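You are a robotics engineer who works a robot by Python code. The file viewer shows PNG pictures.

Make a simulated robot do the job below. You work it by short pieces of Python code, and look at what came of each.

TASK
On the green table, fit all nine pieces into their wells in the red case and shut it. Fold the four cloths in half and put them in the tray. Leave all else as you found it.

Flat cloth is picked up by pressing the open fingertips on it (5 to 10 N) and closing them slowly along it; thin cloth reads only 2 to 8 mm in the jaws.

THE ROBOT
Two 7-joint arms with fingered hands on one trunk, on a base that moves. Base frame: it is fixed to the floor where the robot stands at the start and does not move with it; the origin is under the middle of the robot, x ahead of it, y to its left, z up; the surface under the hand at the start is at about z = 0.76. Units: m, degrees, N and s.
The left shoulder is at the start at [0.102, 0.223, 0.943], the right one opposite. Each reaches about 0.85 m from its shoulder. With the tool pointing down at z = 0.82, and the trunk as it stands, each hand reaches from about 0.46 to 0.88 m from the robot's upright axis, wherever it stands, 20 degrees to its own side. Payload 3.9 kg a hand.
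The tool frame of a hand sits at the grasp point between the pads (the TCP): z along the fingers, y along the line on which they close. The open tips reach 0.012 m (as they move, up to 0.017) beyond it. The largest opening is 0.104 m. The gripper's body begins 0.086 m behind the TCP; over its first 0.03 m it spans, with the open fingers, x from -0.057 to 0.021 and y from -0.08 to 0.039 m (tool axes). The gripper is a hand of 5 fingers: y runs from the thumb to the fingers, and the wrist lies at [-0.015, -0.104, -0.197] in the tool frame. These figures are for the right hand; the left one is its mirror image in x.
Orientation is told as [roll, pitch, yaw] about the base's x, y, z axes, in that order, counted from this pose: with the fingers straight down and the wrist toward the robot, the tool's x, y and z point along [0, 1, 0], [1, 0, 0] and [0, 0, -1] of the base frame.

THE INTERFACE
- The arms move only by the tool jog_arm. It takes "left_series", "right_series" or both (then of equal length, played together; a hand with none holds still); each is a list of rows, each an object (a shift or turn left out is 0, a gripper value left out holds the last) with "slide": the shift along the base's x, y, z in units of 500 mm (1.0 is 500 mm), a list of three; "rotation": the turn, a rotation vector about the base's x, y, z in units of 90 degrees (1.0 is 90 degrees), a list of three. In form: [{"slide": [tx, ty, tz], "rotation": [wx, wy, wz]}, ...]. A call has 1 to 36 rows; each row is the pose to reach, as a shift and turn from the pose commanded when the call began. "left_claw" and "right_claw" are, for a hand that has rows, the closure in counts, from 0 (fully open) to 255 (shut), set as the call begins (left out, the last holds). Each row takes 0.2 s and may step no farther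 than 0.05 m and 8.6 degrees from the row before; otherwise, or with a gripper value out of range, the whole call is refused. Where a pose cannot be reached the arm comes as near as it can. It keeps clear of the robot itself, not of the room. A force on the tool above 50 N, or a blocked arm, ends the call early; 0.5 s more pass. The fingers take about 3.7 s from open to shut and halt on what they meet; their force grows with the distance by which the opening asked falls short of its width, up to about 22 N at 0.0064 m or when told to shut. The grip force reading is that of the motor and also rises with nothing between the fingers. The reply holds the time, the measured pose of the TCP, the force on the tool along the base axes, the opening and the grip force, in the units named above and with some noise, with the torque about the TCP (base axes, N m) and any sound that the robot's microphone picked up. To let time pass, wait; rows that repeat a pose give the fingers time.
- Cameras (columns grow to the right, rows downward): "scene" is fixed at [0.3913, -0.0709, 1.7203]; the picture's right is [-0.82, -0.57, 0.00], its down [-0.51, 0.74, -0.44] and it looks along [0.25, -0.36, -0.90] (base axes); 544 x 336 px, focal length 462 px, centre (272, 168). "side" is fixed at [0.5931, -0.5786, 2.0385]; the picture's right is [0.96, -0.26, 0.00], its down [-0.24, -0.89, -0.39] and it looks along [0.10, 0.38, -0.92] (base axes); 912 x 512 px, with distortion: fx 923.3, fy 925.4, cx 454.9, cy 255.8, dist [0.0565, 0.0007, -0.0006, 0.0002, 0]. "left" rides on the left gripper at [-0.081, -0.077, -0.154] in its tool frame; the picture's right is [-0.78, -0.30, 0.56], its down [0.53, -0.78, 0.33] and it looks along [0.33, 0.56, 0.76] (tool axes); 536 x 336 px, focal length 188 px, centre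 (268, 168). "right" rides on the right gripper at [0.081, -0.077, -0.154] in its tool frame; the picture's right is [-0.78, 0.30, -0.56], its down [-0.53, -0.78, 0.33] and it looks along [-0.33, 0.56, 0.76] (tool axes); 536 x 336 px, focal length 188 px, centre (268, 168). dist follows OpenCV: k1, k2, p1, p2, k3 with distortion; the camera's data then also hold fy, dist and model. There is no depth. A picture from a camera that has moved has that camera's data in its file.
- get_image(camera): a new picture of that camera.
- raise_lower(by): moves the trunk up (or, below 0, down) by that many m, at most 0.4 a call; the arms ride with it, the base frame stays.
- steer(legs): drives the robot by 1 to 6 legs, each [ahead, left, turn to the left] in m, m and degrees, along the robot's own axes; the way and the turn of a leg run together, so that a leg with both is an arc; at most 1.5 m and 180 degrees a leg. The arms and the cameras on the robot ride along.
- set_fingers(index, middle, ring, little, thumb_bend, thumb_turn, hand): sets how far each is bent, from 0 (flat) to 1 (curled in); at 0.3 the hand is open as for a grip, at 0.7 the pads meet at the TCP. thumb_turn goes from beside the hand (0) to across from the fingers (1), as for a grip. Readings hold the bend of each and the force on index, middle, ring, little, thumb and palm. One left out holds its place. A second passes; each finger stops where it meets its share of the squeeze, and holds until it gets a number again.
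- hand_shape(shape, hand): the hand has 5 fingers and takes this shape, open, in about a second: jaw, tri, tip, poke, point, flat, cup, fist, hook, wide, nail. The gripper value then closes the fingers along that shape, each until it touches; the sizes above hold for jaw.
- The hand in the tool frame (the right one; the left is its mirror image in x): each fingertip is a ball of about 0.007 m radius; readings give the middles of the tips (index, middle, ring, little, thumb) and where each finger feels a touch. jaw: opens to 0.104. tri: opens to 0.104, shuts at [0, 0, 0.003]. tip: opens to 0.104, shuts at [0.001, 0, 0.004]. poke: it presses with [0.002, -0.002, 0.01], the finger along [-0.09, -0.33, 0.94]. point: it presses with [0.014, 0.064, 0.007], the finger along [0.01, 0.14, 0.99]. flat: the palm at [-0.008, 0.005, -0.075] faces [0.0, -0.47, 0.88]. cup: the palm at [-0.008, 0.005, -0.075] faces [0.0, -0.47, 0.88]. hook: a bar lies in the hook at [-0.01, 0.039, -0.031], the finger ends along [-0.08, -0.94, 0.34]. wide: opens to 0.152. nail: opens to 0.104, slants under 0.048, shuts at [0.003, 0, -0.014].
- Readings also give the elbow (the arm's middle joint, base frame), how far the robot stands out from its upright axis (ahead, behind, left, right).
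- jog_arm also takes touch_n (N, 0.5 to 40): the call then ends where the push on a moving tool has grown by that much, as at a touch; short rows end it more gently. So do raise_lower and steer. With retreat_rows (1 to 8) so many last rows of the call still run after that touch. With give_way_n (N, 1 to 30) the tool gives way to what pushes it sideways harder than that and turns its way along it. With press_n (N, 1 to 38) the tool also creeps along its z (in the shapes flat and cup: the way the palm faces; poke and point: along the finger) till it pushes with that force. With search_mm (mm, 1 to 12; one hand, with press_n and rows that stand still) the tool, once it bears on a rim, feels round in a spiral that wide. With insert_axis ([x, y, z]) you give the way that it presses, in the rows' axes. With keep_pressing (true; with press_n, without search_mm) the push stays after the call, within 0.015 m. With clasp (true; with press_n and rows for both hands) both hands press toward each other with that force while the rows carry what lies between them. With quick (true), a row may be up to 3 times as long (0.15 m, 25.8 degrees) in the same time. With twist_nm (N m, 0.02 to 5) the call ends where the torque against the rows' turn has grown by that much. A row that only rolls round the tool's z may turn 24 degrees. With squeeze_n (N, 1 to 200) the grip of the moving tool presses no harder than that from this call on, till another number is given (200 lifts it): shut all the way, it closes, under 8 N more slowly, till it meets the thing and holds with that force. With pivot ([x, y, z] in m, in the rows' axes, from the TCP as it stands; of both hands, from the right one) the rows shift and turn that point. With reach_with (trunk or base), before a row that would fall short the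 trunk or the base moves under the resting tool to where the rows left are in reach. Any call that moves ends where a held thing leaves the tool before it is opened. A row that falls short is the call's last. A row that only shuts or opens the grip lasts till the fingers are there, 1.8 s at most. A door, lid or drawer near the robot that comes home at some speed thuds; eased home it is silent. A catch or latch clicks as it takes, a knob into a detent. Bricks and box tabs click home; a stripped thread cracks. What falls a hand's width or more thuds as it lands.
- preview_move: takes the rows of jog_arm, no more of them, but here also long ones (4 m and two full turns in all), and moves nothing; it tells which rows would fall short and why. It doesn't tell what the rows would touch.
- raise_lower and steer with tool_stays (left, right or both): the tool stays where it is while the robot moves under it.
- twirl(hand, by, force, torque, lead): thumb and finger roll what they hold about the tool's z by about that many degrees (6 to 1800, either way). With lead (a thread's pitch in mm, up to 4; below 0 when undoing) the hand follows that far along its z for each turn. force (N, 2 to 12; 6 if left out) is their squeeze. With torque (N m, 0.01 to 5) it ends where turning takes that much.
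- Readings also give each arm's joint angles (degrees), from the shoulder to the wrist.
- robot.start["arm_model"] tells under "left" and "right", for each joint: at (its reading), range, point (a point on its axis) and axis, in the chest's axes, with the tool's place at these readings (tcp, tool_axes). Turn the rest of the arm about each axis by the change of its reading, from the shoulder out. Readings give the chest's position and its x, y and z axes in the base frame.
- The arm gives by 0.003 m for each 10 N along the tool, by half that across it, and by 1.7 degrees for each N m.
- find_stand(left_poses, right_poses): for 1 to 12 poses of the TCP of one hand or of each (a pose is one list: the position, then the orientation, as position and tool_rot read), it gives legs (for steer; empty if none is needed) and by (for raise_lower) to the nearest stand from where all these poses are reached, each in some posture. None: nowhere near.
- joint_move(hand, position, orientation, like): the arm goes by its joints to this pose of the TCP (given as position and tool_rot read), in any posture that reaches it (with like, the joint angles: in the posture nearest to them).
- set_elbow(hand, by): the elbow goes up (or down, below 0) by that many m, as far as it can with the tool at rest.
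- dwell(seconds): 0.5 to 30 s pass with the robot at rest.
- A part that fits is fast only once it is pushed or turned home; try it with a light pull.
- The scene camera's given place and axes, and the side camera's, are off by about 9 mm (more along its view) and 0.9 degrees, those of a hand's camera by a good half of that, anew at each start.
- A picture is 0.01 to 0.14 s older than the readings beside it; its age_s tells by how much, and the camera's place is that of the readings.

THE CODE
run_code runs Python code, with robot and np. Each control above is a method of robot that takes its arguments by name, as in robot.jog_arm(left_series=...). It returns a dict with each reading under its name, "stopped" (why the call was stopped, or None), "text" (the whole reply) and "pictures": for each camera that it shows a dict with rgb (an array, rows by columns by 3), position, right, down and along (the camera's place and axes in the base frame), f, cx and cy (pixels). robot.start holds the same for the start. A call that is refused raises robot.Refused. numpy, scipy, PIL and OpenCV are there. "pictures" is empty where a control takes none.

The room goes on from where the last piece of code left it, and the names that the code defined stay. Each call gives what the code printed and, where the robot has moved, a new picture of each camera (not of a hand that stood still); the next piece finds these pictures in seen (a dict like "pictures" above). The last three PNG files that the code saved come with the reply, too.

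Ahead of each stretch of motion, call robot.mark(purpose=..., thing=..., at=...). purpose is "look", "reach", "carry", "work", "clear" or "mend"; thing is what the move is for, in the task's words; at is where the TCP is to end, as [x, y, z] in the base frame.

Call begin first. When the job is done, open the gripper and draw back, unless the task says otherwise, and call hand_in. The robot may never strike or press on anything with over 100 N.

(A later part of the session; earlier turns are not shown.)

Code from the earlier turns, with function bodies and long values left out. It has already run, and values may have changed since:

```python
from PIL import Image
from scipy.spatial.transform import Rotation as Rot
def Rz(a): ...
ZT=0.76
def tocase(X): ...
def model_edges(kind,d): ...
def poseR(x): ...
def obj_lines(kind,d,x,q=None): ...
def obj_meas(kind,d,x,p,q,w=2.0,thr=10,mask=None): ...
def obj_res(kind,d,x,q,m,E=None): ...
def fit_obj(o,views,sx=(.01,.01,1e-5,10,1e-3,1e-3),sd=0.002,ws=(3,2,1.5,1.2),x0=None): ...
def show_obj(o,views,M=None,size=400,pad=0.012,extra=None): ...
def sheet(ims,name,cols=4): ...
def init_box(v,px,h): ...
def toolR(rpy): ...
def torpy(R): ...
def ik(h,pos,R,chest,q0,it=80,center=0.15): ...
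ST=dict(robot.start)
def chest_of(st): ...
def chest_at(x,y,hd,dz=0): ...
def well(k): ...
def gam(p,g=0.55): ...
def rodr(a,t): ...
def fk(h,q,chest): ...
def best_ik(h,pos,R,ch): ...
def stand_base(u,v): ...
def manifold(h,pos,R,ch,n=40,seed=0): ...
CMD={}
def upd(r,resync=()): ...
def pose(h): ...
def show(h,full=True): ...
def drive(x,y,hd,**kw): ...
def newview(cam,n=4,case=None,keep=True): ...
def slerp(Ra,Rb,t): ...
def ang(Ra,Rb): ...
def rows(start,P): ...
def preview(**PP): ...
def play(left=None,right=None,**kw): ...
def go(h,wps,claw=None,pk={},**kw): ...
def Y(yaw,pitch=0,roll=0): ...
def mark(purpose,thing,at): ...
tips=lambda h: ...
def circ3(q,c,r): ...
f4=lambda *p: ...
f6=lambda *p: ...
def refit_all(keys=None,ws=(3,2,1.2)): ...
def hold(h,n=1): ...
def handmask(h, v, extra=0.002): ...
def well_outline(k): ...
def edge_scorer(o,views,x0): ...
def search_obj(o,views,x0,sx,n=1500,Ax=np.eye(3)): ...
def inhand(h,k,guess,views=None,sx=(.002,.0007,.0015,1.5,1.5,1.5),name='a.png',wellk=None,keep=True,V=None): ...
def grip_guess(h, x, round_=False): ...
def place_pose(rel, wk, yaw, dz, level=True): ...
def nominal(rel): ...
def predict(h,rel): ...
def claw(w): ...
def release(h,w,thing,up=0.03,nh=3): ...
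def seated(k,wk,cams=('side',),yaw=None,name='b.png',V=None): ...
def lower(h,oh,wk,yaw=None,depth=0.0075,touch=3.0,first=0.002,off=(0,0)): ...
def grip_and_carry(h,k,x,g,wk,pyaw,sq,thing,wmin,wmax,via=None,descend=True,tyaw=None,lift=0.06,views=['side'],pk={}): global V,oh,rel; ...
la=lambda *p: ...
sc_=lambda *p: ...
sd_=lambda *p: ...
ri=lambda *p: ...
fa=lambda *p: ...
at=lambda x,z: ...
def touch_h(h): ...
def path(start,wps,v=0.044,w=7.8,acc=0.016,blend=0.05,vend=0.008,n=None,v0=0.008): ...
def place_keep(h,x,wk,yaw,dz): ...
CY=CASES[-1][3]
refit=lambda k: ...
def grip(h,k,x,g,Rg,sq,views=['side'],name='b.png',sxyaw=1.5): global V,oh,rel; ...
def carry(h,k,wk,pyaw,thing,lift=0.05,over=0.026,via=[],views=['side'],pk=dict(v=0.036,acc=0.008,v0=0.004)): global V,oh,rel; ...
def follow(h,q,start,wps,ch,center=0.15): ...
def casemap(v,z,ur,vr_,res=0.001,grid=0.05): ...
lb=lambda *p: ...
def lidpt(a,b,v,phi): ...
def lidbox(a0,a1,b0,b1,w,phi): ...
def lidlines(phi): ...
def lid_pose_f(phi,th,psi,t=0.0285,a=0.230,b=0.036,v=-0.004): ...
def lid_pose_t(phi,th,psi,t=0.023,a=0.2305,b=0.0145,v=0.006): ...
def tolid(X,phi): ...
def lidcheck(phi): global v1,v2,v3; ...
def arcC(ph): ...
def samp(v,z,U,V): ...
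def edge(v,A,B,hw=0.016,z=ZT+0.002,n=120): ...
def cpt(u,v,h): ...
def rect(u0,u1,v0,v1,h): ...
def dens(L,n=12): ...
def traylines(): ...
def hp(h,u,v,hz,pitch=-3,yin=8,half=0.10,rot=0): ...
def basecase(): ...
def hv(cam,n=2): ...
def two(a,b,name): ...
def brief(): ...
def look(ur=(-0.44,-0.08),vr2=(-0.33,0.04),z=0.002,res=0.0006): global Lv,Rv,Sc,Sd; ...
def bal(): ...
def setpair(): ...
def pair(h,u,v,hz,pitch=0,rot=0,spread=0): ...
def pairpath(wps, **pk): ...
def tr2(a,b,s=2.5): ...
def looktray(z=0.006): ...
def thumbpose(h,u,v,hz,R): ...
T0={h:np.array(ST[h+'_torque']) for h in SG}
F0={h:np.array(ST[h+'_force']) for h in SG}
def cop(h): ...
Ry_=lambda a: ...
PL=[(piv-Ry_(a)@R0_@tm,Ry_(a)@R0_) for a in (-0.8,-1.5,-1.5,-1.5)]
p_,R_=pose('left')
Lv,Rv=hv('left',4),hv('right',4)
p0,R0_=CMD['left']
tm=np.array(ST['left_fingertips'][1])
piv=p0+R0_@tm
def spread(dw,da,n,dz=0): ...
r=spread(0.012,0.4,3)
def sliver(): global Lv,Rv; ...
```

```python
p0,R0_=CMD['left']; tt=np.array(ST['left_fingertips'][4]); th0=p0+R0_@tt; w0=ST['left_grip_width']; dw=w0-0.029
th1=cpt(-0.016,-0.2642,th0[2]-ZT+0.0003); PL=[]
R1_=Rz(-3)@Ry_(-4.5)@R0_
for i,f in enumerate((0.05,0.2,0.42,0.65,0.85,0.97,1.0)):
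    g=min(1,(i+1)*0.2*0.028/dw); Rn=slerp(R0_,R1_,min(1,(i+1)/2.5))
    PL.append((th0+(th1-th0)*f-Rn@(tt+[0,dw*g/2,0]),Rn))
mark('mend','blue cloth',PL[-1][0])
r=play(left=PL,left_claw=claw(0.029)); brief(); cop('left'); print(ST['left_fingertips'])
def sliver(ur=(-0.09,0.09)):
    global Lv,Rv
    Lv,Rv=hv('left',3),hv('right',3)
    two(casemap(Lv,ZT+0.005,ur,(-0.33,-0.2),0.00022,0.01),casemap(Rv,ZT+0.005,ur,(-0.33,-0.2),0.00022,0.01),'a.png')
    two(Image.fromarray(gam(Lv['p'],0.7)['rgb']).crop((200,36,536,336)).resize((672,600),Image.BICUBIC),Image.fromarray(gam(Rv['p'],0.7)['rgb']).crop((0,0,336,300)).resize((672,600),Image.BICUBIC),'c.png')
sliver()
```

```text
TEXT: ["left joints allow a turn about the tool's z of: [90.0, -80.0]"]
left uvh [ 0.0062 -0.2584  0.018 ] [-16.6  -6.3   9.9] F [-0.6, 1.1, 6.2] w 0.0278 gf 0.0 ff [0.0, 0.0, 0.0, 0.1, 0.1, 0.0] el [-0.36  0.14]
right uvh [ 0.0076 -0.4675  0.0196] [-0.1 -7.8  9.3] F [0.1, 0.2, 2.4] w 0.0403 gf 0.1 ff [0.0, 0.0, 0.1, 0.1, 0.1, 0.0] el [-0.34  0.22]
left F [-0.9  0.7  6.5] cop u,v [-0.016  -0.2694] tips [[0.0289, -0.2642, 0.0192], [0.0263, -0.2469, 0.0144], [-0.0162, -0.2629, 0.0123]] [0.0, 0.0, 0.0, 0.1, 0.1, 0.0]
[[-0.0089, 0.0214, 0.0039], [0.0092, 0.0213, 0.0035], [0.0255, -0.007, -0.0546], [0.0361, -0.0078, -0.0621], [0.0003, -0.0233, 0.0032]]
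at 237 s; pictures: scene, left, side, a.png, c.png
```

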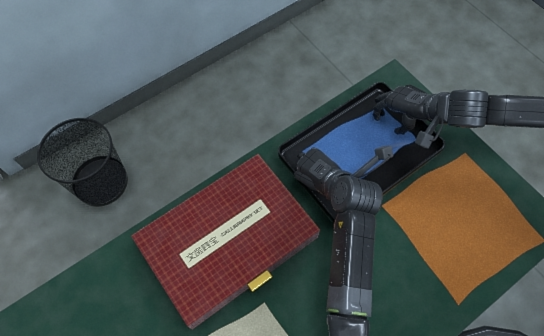

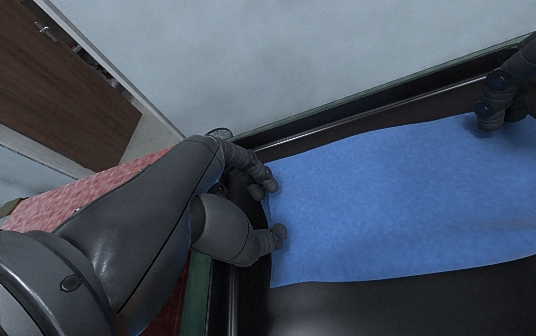

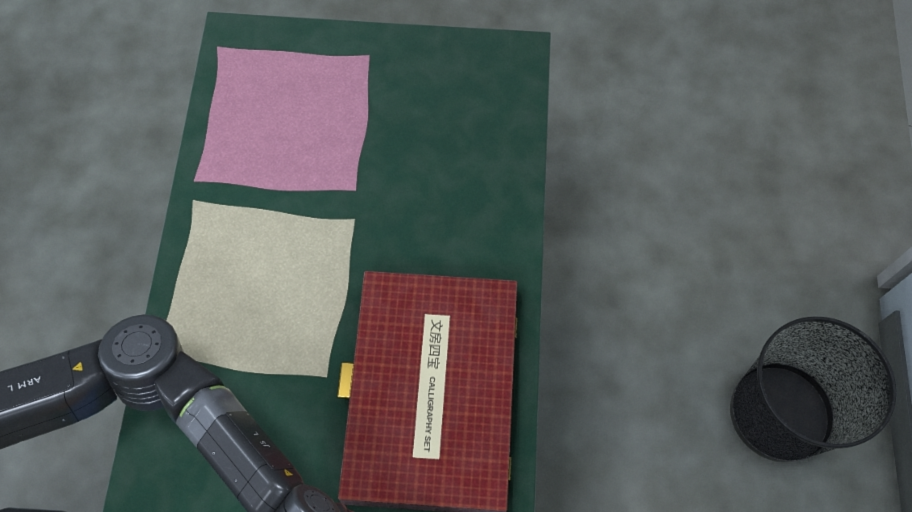

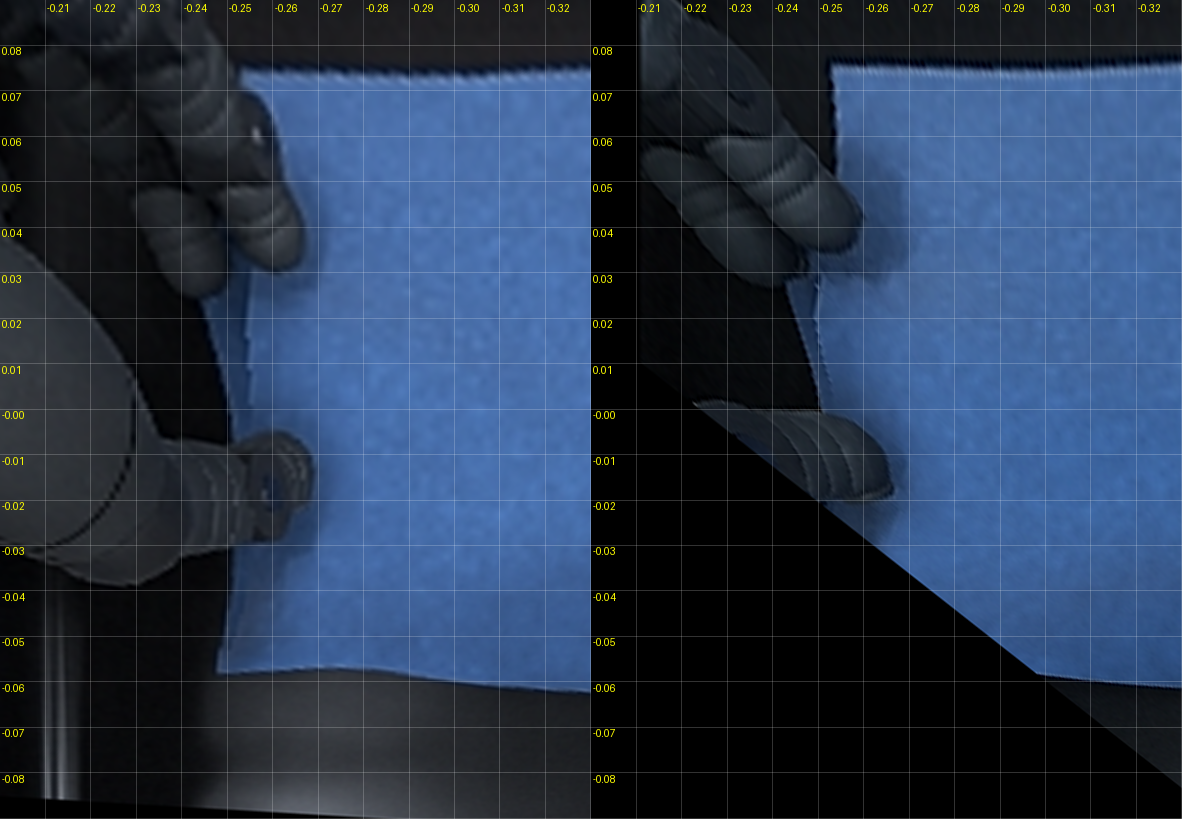

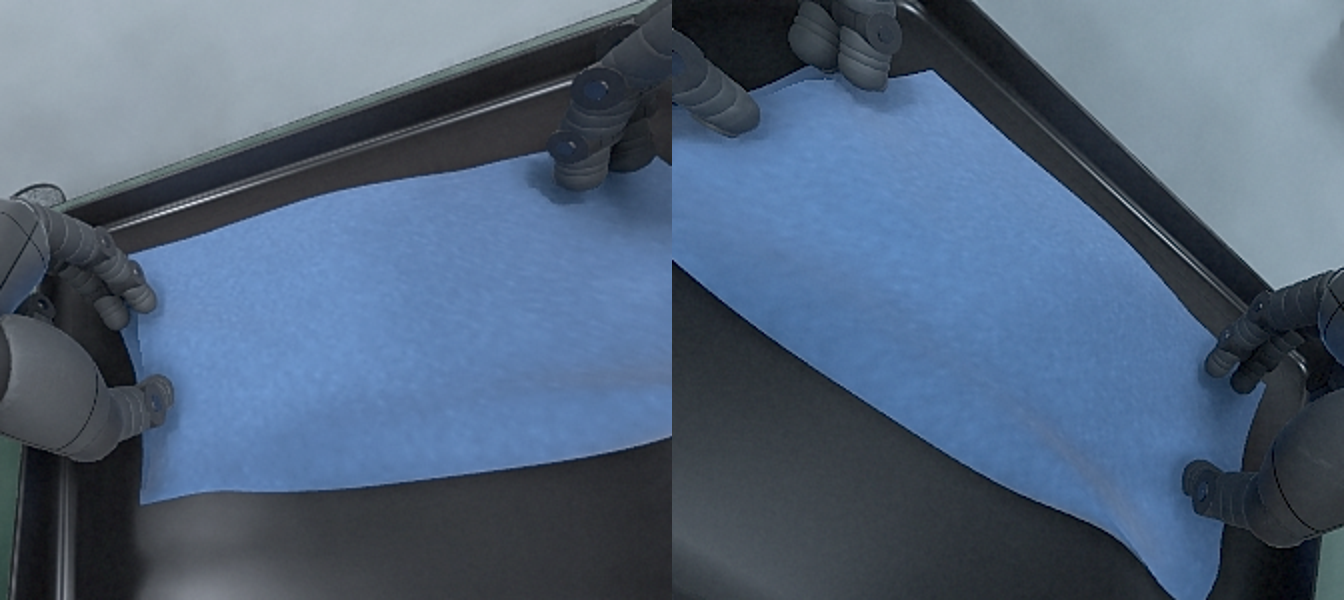

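```python
p0,R0_=CMD['left']; tt=np.array(ST['left_fingertips'][4]); th0=p0+R0_@tt
Ra=Rz(-9.5)@R0_; Ry0=lambda a: Rz(CY)@Rot.from_euler('y',a,degrees=True).as_matrix()@Rz(CY).T
PL=[(th0+[0,0,0.0003]-slerp(R0_,Ra,f)@(tt+[0,0.002*min(1,2*f),0]),slerp(R0_,Ra,f)) for f in (0.4,0.8,1.0)]
PL+=[(th0+[0,0,0.0003+0.0005*a/4.2]-Ry0(a)@Ra@(tt+[0,0.002,0]),Ry0(a)@Ra) for a in (2,3.5,4.2)]
r=play(left=PL,left_claw=claw(0.0245)); brief(); cop('left'); print(r.get('left_touch'))
sliver()
```

```text
TEXT: ["left joints allow a turn about the tool's z of: [70.0, -80.0]"]
left uvh [ 0.0058 -0.262   0.0154] [-16.2  -2.4   0.6] F [0.6, -0.4, 4.4] w 0.0204 gf 0.2 ff [0.0, 3.0, 0.1, 0.1, 0.0, 0.1] el [-0.36  0.15]
right uvh [ 0.0076 -0.4675  0.019 ] [-0.1 -7.7  9.3] F [-0.2, 0.2, 2.2] w 0.0414 gf 0.1 ff [0.1, 0.0, 0.0, 0.1, 0.0, 0.0] el [-0.34  0.22]
left F [ 0.7 -0.3  4.7] cop u,v [ 0.0132 -0.2571] tips [[0.0216, -0.2712, 0.0148], [0.0226, -0.2541, 0.0104], [-0.0099, -0.2643, 0.0129]] [0.0, 3.0, 0.1, 0.1, 0.0, 0.1]
[None, [0.0133, 0.013, 0.0103], None, None, None]
at 239 s; pictures: scene, left, side, a.png, c.png
```

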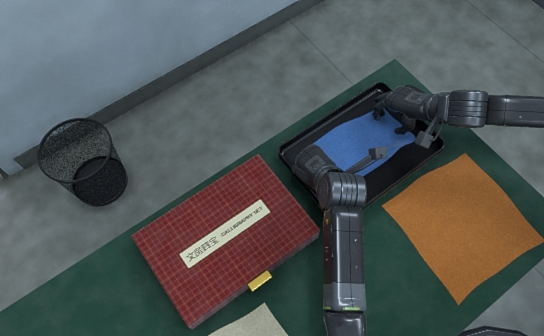

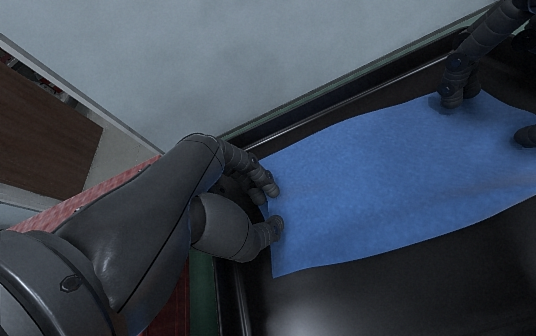

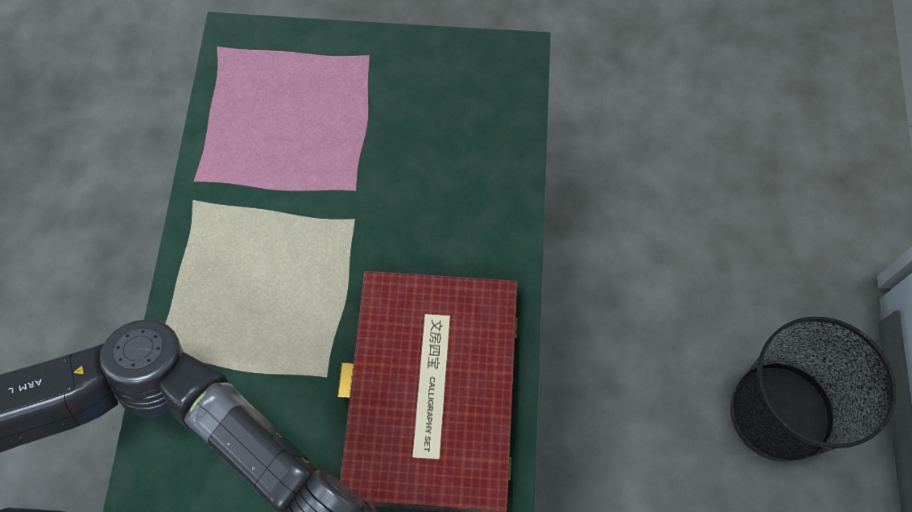

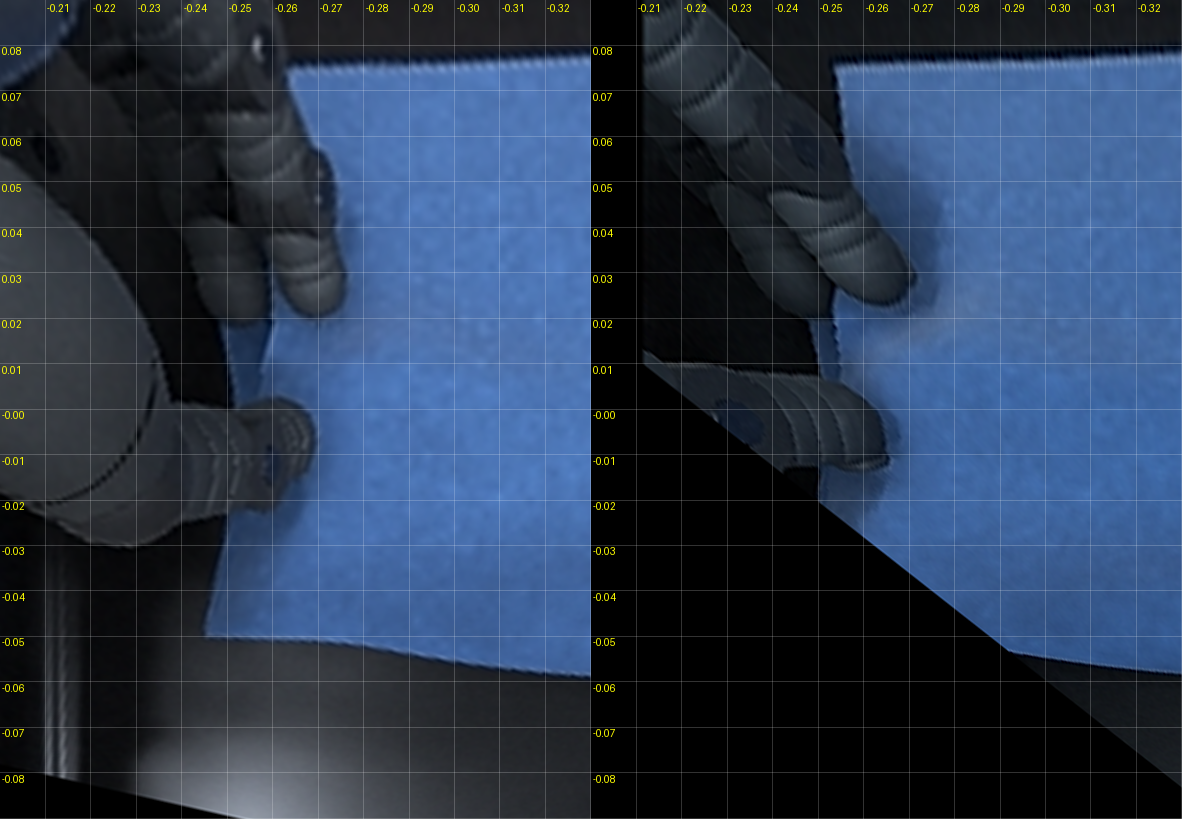

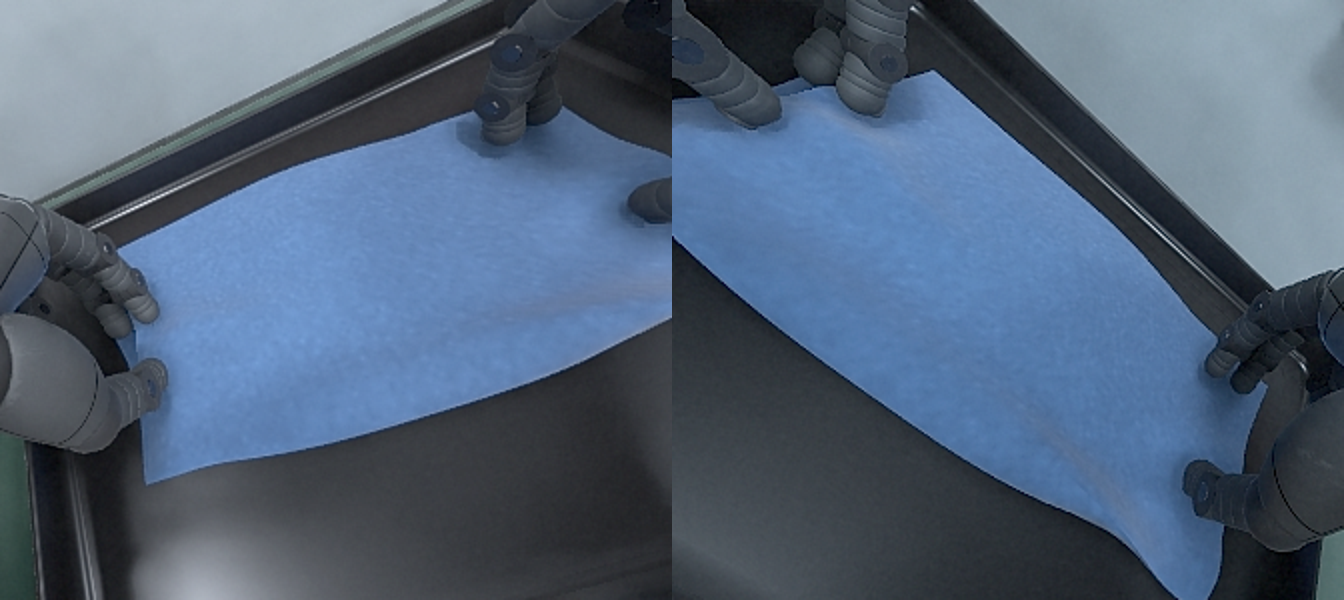

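```python
p0,R0_=CMD['left']
R_=Y(CY-3,pitch=0.8); TT2=np.array([[-0.0087,0.035,0.0042],[0.0088,0.035,0.004],[0.0001,-0.0358,0.0028]])
p_=cpt(0.021,-0.279,0.0195)
print(np.round(tocase(TT2@R_.T+p_)+[0,0,0.018],4))
PL=path(CMD['left'],[(p0+[0,0,0.016],R0_,0.006),(p_+[0,0,0.014],slerp(R0_,R_,0.9),0.006),(p_,R_)],n=8,v=0.02,w=6,acc=0.01)
preview(left=PL)
mark('mend','blue cloth',p_)
r=play(left=PL,left_claw=claw(0.056)); brief(); print(np.round(tocase(tips('left'))+[0,0,0.018],4).tolist())
T0['left']=np.array(ST['left_torque']); F0['left']=np.array(ST['left_force'])
sliver()
```

```text
[[ 0.0554 -0.2895  0.0148]
 [ 0.0564 -0.272   0.015 ]
 [-0.0148 -0.277   0.0172]]
every row is in reach
left fingertips at the last pose, as now bent (base frame): [[0.589, -0.547, 0.773], [0.596, -0.531, 0.774], [0.581, -0.509, 0.836], [0.586, -0.497, 0.842], [0.562, -0.529, 0.776]]
TEXT: ["left joints allow a turn about the tool's z of: [50.0, -50.0]"]
left uvh [ 0.0204 -0.2797  0.0158] [ 0.2  1.3 -3. ] F [0.1, 0.1, 0.2] w 0.0559 gf 0.1 ff [0.1, 0.0, 0.1, 0.0, 0.1, 0.1] el [-0.33  0.18]
right uvh [ 0.0076 -0.4675  0.0197] [-0.1 -7.7  9.3] F [-0.2, 0.4, 2.8] w 0.0392 gf 0.0 ff [0.0, 0.0, 0.0, 0.0, 0.0, 0.0] el [-0.34  0.22]
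[[0.0555, -0.29, 0.0102], [0.0556, -0.2728, 0.0107], [0.0168, -0.2548, 0.0714], [0.0158, -0.2436, 0.0779], [-0.0158, -0.2776, 0.0131]]
at 241 s; pictures: scene, left, side, a.png, c.png
```

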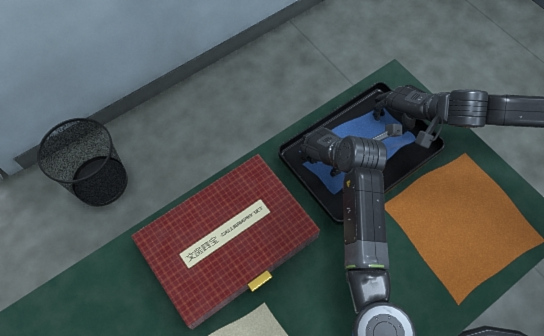

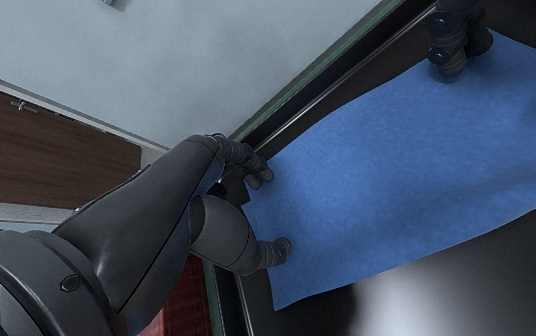

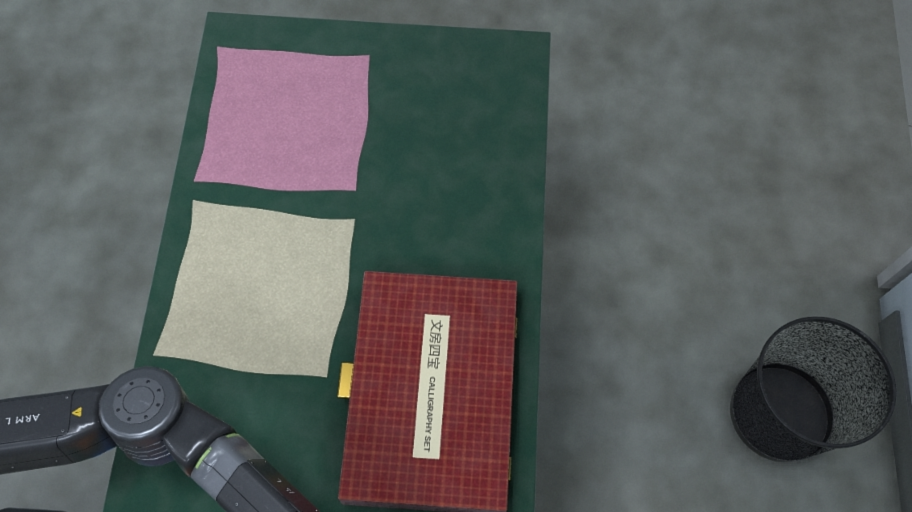

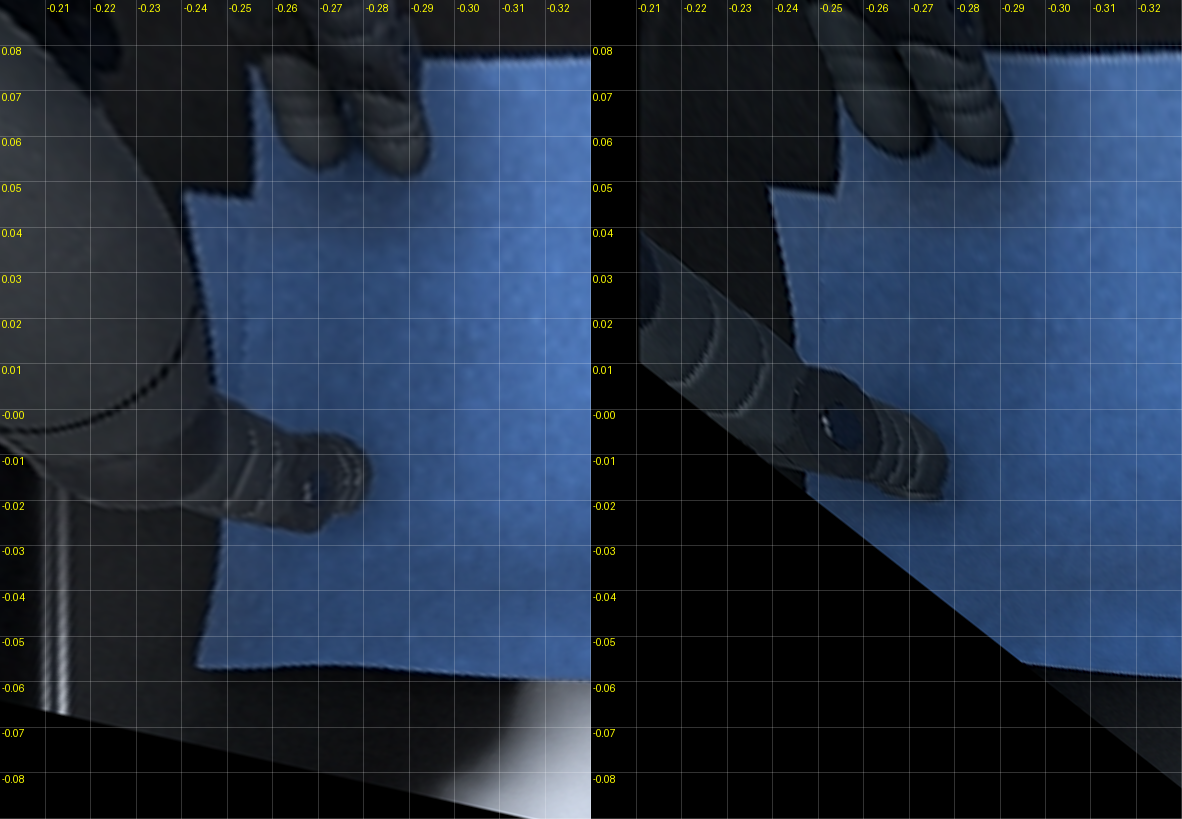

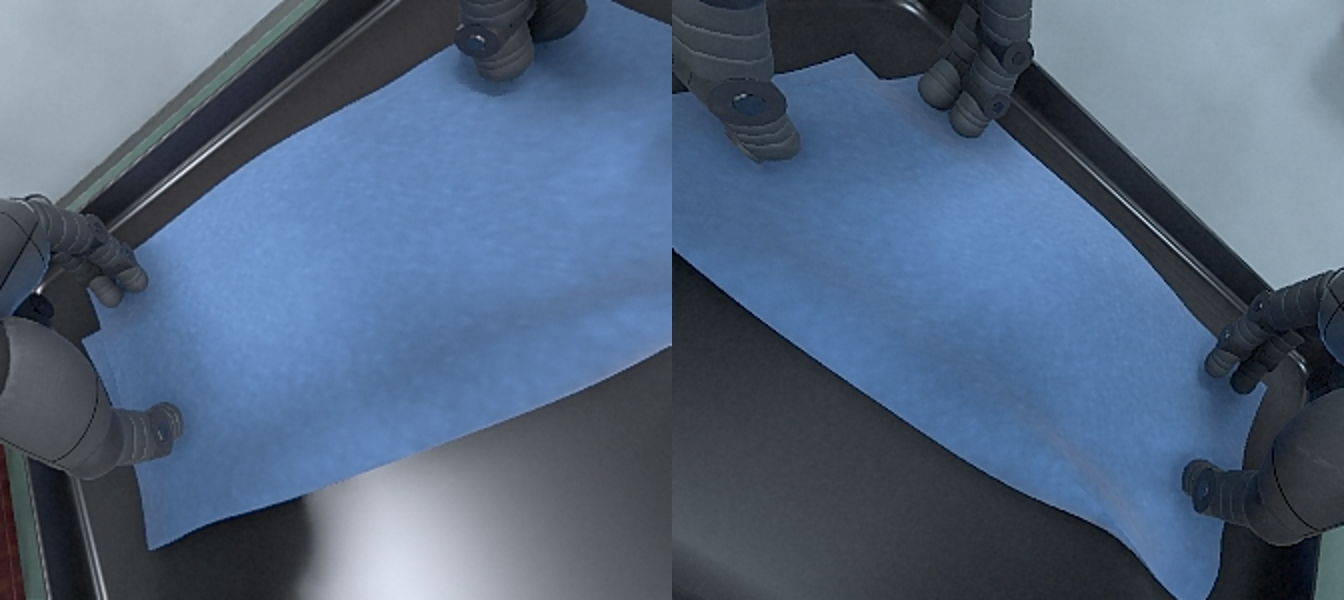

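```python
CMD['left']=pose('left'); F0['left']=np.array([0.1,0.1,-0.3])
r=play(left=hold('left',3),press_n=5); cop('left')
F=np.array(ST['left_force'])-F0['left']; T=Rz(CY).T@(np.array(ST['left_torque'])-T0['left']); y=-T[1]/F[2]; print(y)
if abs(y)<0.02:
    r=play(left=hold('left',1),left_claw=claw(0.046)); cop('left'); print(ST['left_grip_width'])
sliver()
```

```text
TEXT: ["left joints allow a turn about the tool's z of: [50.0, -50.0]"]
left F [-0.5  0.   5.5] cop u,v [ 0.0434 -0.2835] tips [[0.0544, -0.2889, 0.0106], [0.0561, -0.2728, 0.0103], [-0.0153, -0.2777, 0.0122]] [0.1, 0.0, 0.0, 0.0, 0.0, 0.0]
0.022482347662781118
at 242 s; pictures: scene, side, a.png, c.png
```

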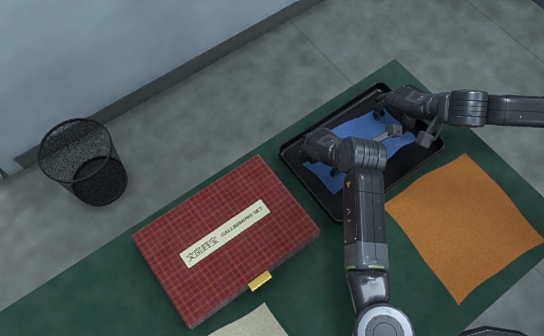

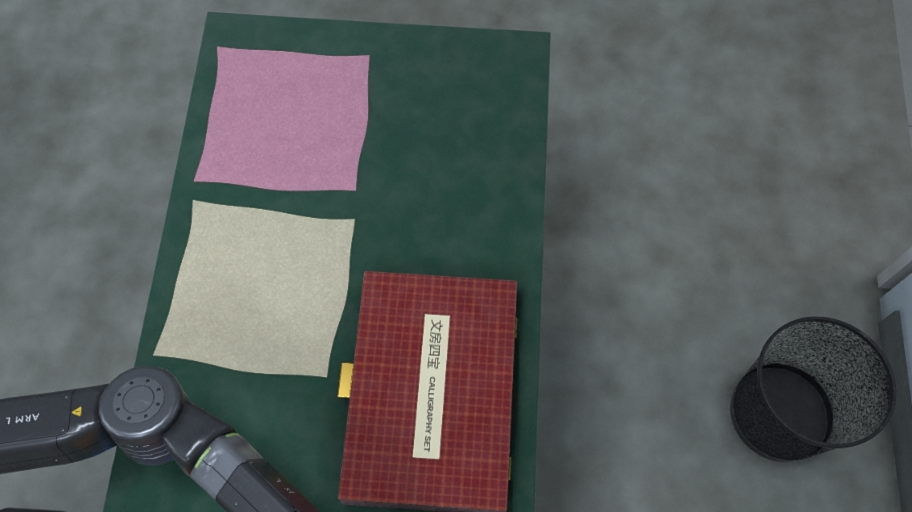

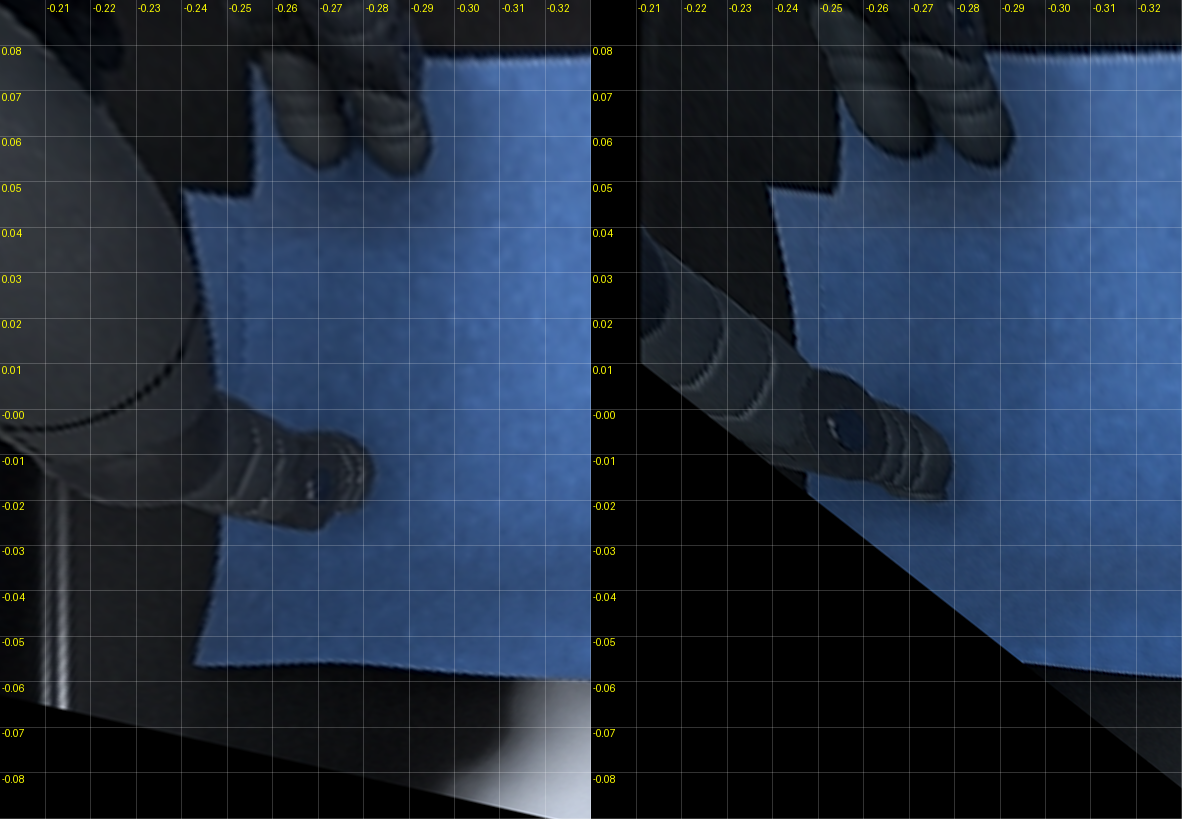

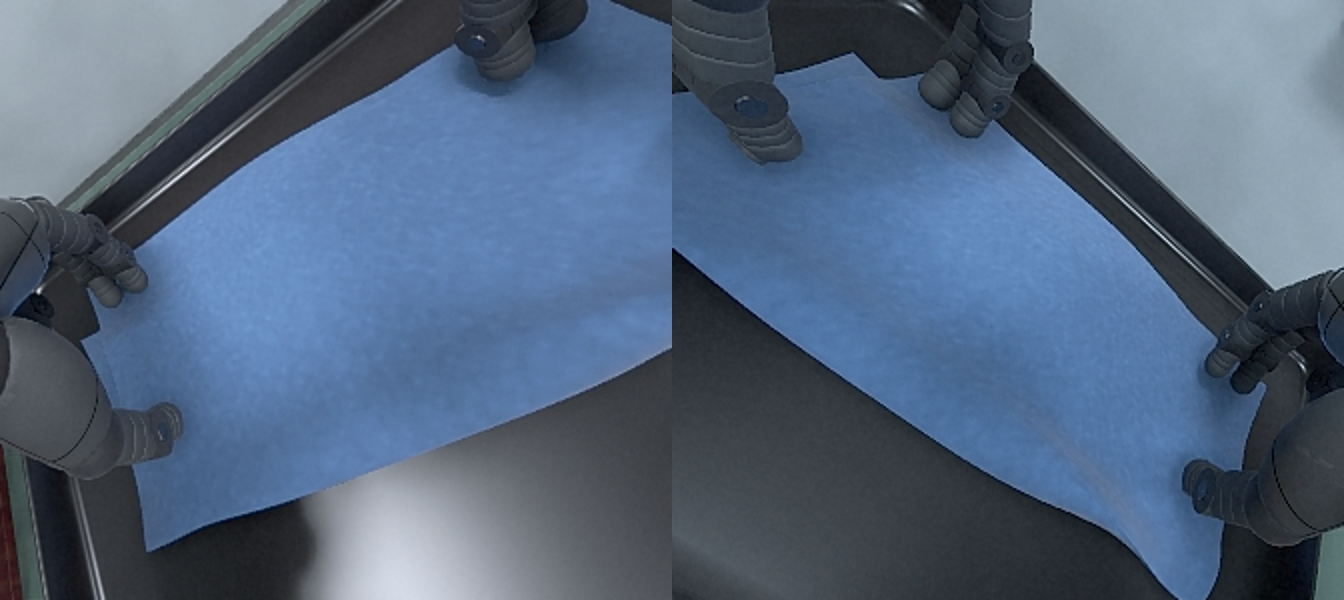

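```python
def tilt(h,a,about,dz=0,dw=0,n=1,nw=None,**kw):
    # tilt by a degrees (+: fingers down) about 'f' (fingers), 't' (thumb) or 'c'; that point keeps its place while the opening changes by dw
    p0,R0_=CMD[h]; T=np.array(ST[h+'_fingertips']); loc={'f':(T[0]+T[1])/2,'t':T[4],'c':np.zeros(3)}[about]; sg={'f':1,'t':-1,'c':0}[about]
    piv=p0+R0_@loc; ax=R0_[:,0].copy(); ax[2]=0; ax/=np.linalg.norm(ax); PL=[]
    for i in range(1,n+1):
        f=min(1,i/(nw or n)); g=min(1,i*0.2*0.028/abs(dw)) if dw else 0
        Rn=Rot.from_rotvec(ax*np.radians(a*f)).as_matrix()@R0_; PL.append((piv+[0,0,dz*f]-Rn@(loc+[0,sg*dw*g/2,0]),Rn))
    if dw: kw[h+'_claw']=claw(ST[h+'_grip_width']+dw)
    return play(**{h:PL},**kw)
r=tilt('left',-0.5,'f',dw=-0.010,n=2,nw=1); cop('left'); print(ST['left_grip_width'],torpy(pose('left')[1]))
sliver()
```

```text
TEXT: ["left joints allow a turn about the tool's z of: [50.0, -50.0]"]
left F [0.7 0.1 3.2] cop u,v [ 0.0308 -0.2948] tips [[0.0423, -0.2876, 0.0109], [0.0438, -0.2713, 0.0123], [0.0207, -0.2815, 0.0152]] [0.0, 0.0, 0.0, 0.0, 0.0, 0.1]
0.0311 [  0.    0.7 -22.3]
at 243 s; pictures: scene, left, side, a.png, c.png
```

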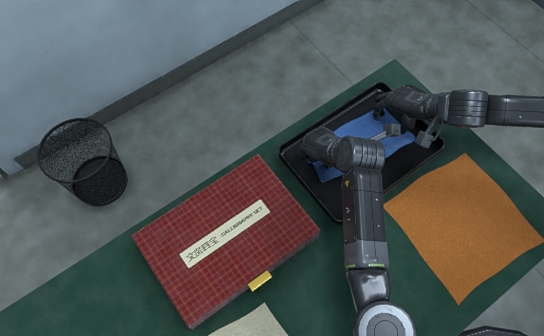

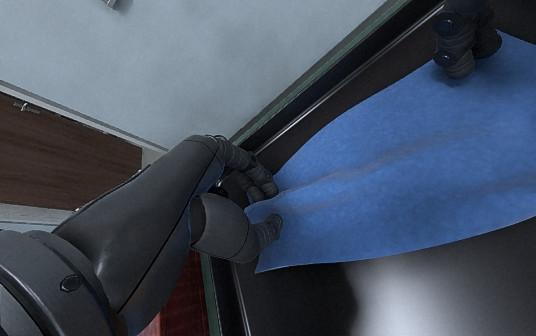

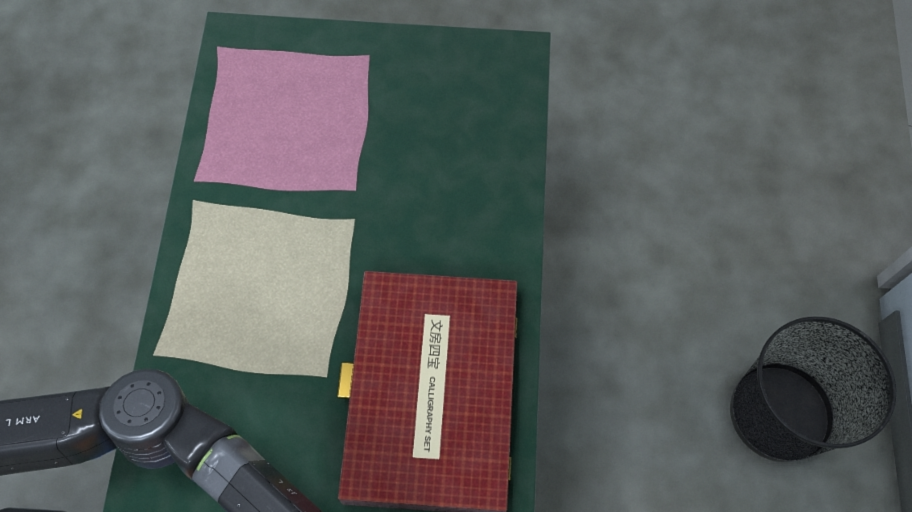

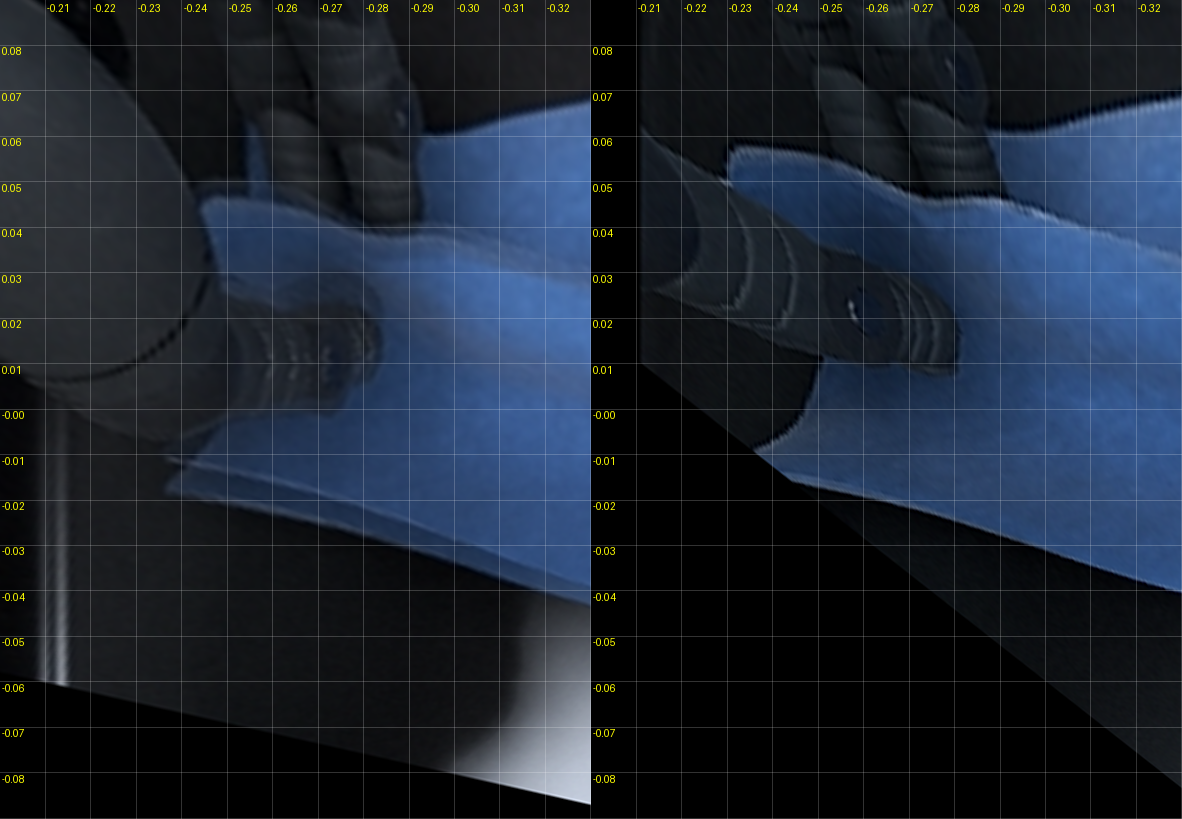

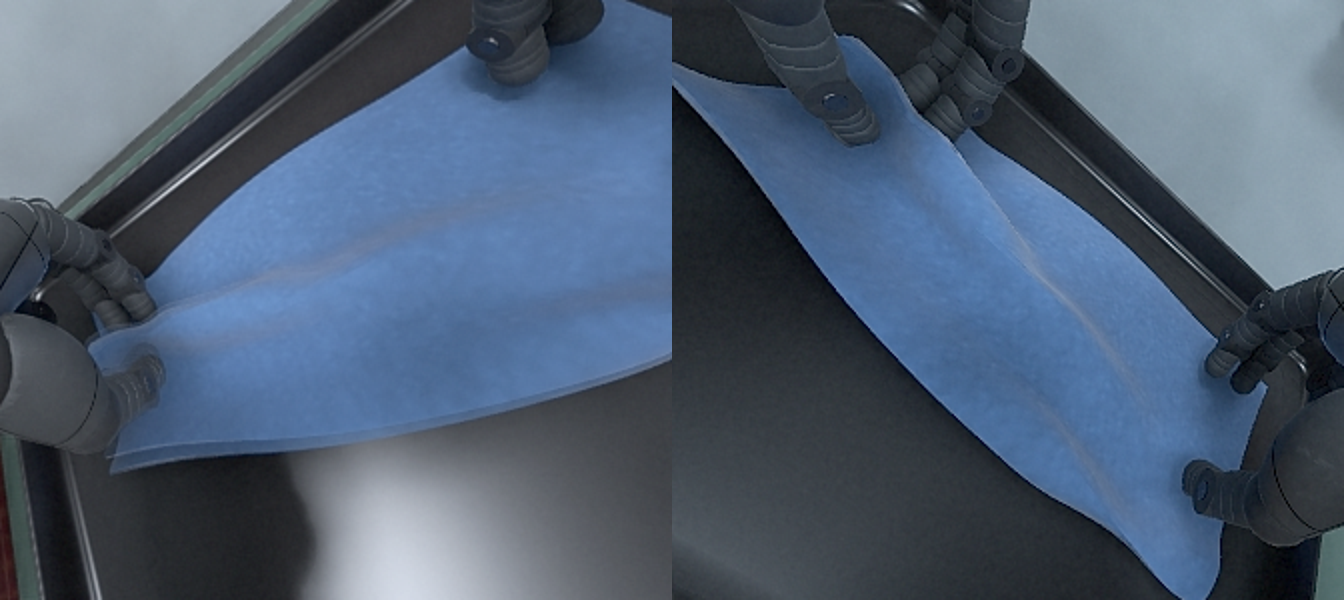

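```python
print(r['text'][:900])
r=upd(robot.dwell(seconds=0.5)); brief(); cop('left'); print(ST['left_fingertips'],ST['left_bend'])
sliver()
```

```text
clock: 242.5
left_position: [0.5823, -0.5353, 0.774]
left_tool_rot: [0.0, 0.7, -22.3]
left_force: [0.8, 0.0, 2.9]
left_torque: [-0.1, -0.02, -0.05]
left_grip_width: 0.0311
left_grip_force: 7.2
left_shape: tri
left_bend: [0.65, 0.64, 0.97, 0.99, 0.63, 1.0]
left_finger forces: [0.0, 0.0, 0.0, 0.0, 0.0, 0.1]
left_fingertips: [[-0.0067, 0.0171, 0.0012], [0.0097, 0.0177, -0.0002], [0.025, -0.0075, -0.0586], [0.0356, -0.0073, -0.0651], [-0.0017, -0.0049, -0.0029]]
left_joint angles: [106.7, 16.1, -78.7, 53.5, 61.1, -67.3, 36.4]
left_elbow: [0.307, -0.245, 0.937]
right_position: [0.5034, -0.7064, 0.7812]
right_tool_rot: [-0.1, -7.7, -10.0]
right_force: [-0.2, 0.4, 3.6]
right_torque: [-0.02, 0.1, -0.03]
right_grip_width: 0.04
right_grip_force: 0.0
right_shape: tri
right_bend: [0.54, 0.55, 0.95, 0.96, 0.54, 1.0]
right_finger forces: [0.1, 0.0, 0.0, 0.1, 0.0, 0.1]
right_fingertips: [[0.0088, 0.026
left uvh [ 0.0256 -0.2797  0.0141] [ 0.   0.6 -3. ] F [0.8, 0.7, 5.4] w 0.0229 gf 0.5 ff [0.0, 0.0, 0.1, 0.1, 0.0, 0.1] el [-0.33  0.18]
right uvh [ 0.0076 -0.4677  0.0196] [-0.1 -7.7  9.3] F [-0.1, 0.5, 3.4] w 0.04 gf 0.1 ff [0.0, 0.0, 0.1, 0.0, 0.0, 0.0] el [-0.34  0.22]
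left F [0.5 0.8 5.7] cop u,v [ 0.0291 -0.2897] tips [[0.041, -0.2883, 0.0108], [0.0428, -0.2719, 0.011], [0.0097, -0.2783, 0.0126]] [0.0, 0.0, 0.1, 0.1, 0.0, 0.1]
[[-0.0078, 0.0158, 0.0031], [0.0087, 0.0168, 0.0029], [0.0249, -0.0069, -0.0591], [0.0375, -0.0076, -0.0647], [0.0006, -0.016, 0.0017]] [0.64, 0.63, 0.97, 0.99, 0.61, 1.0]
at 243 s; pictures: scene, side, a.png, c.png
```

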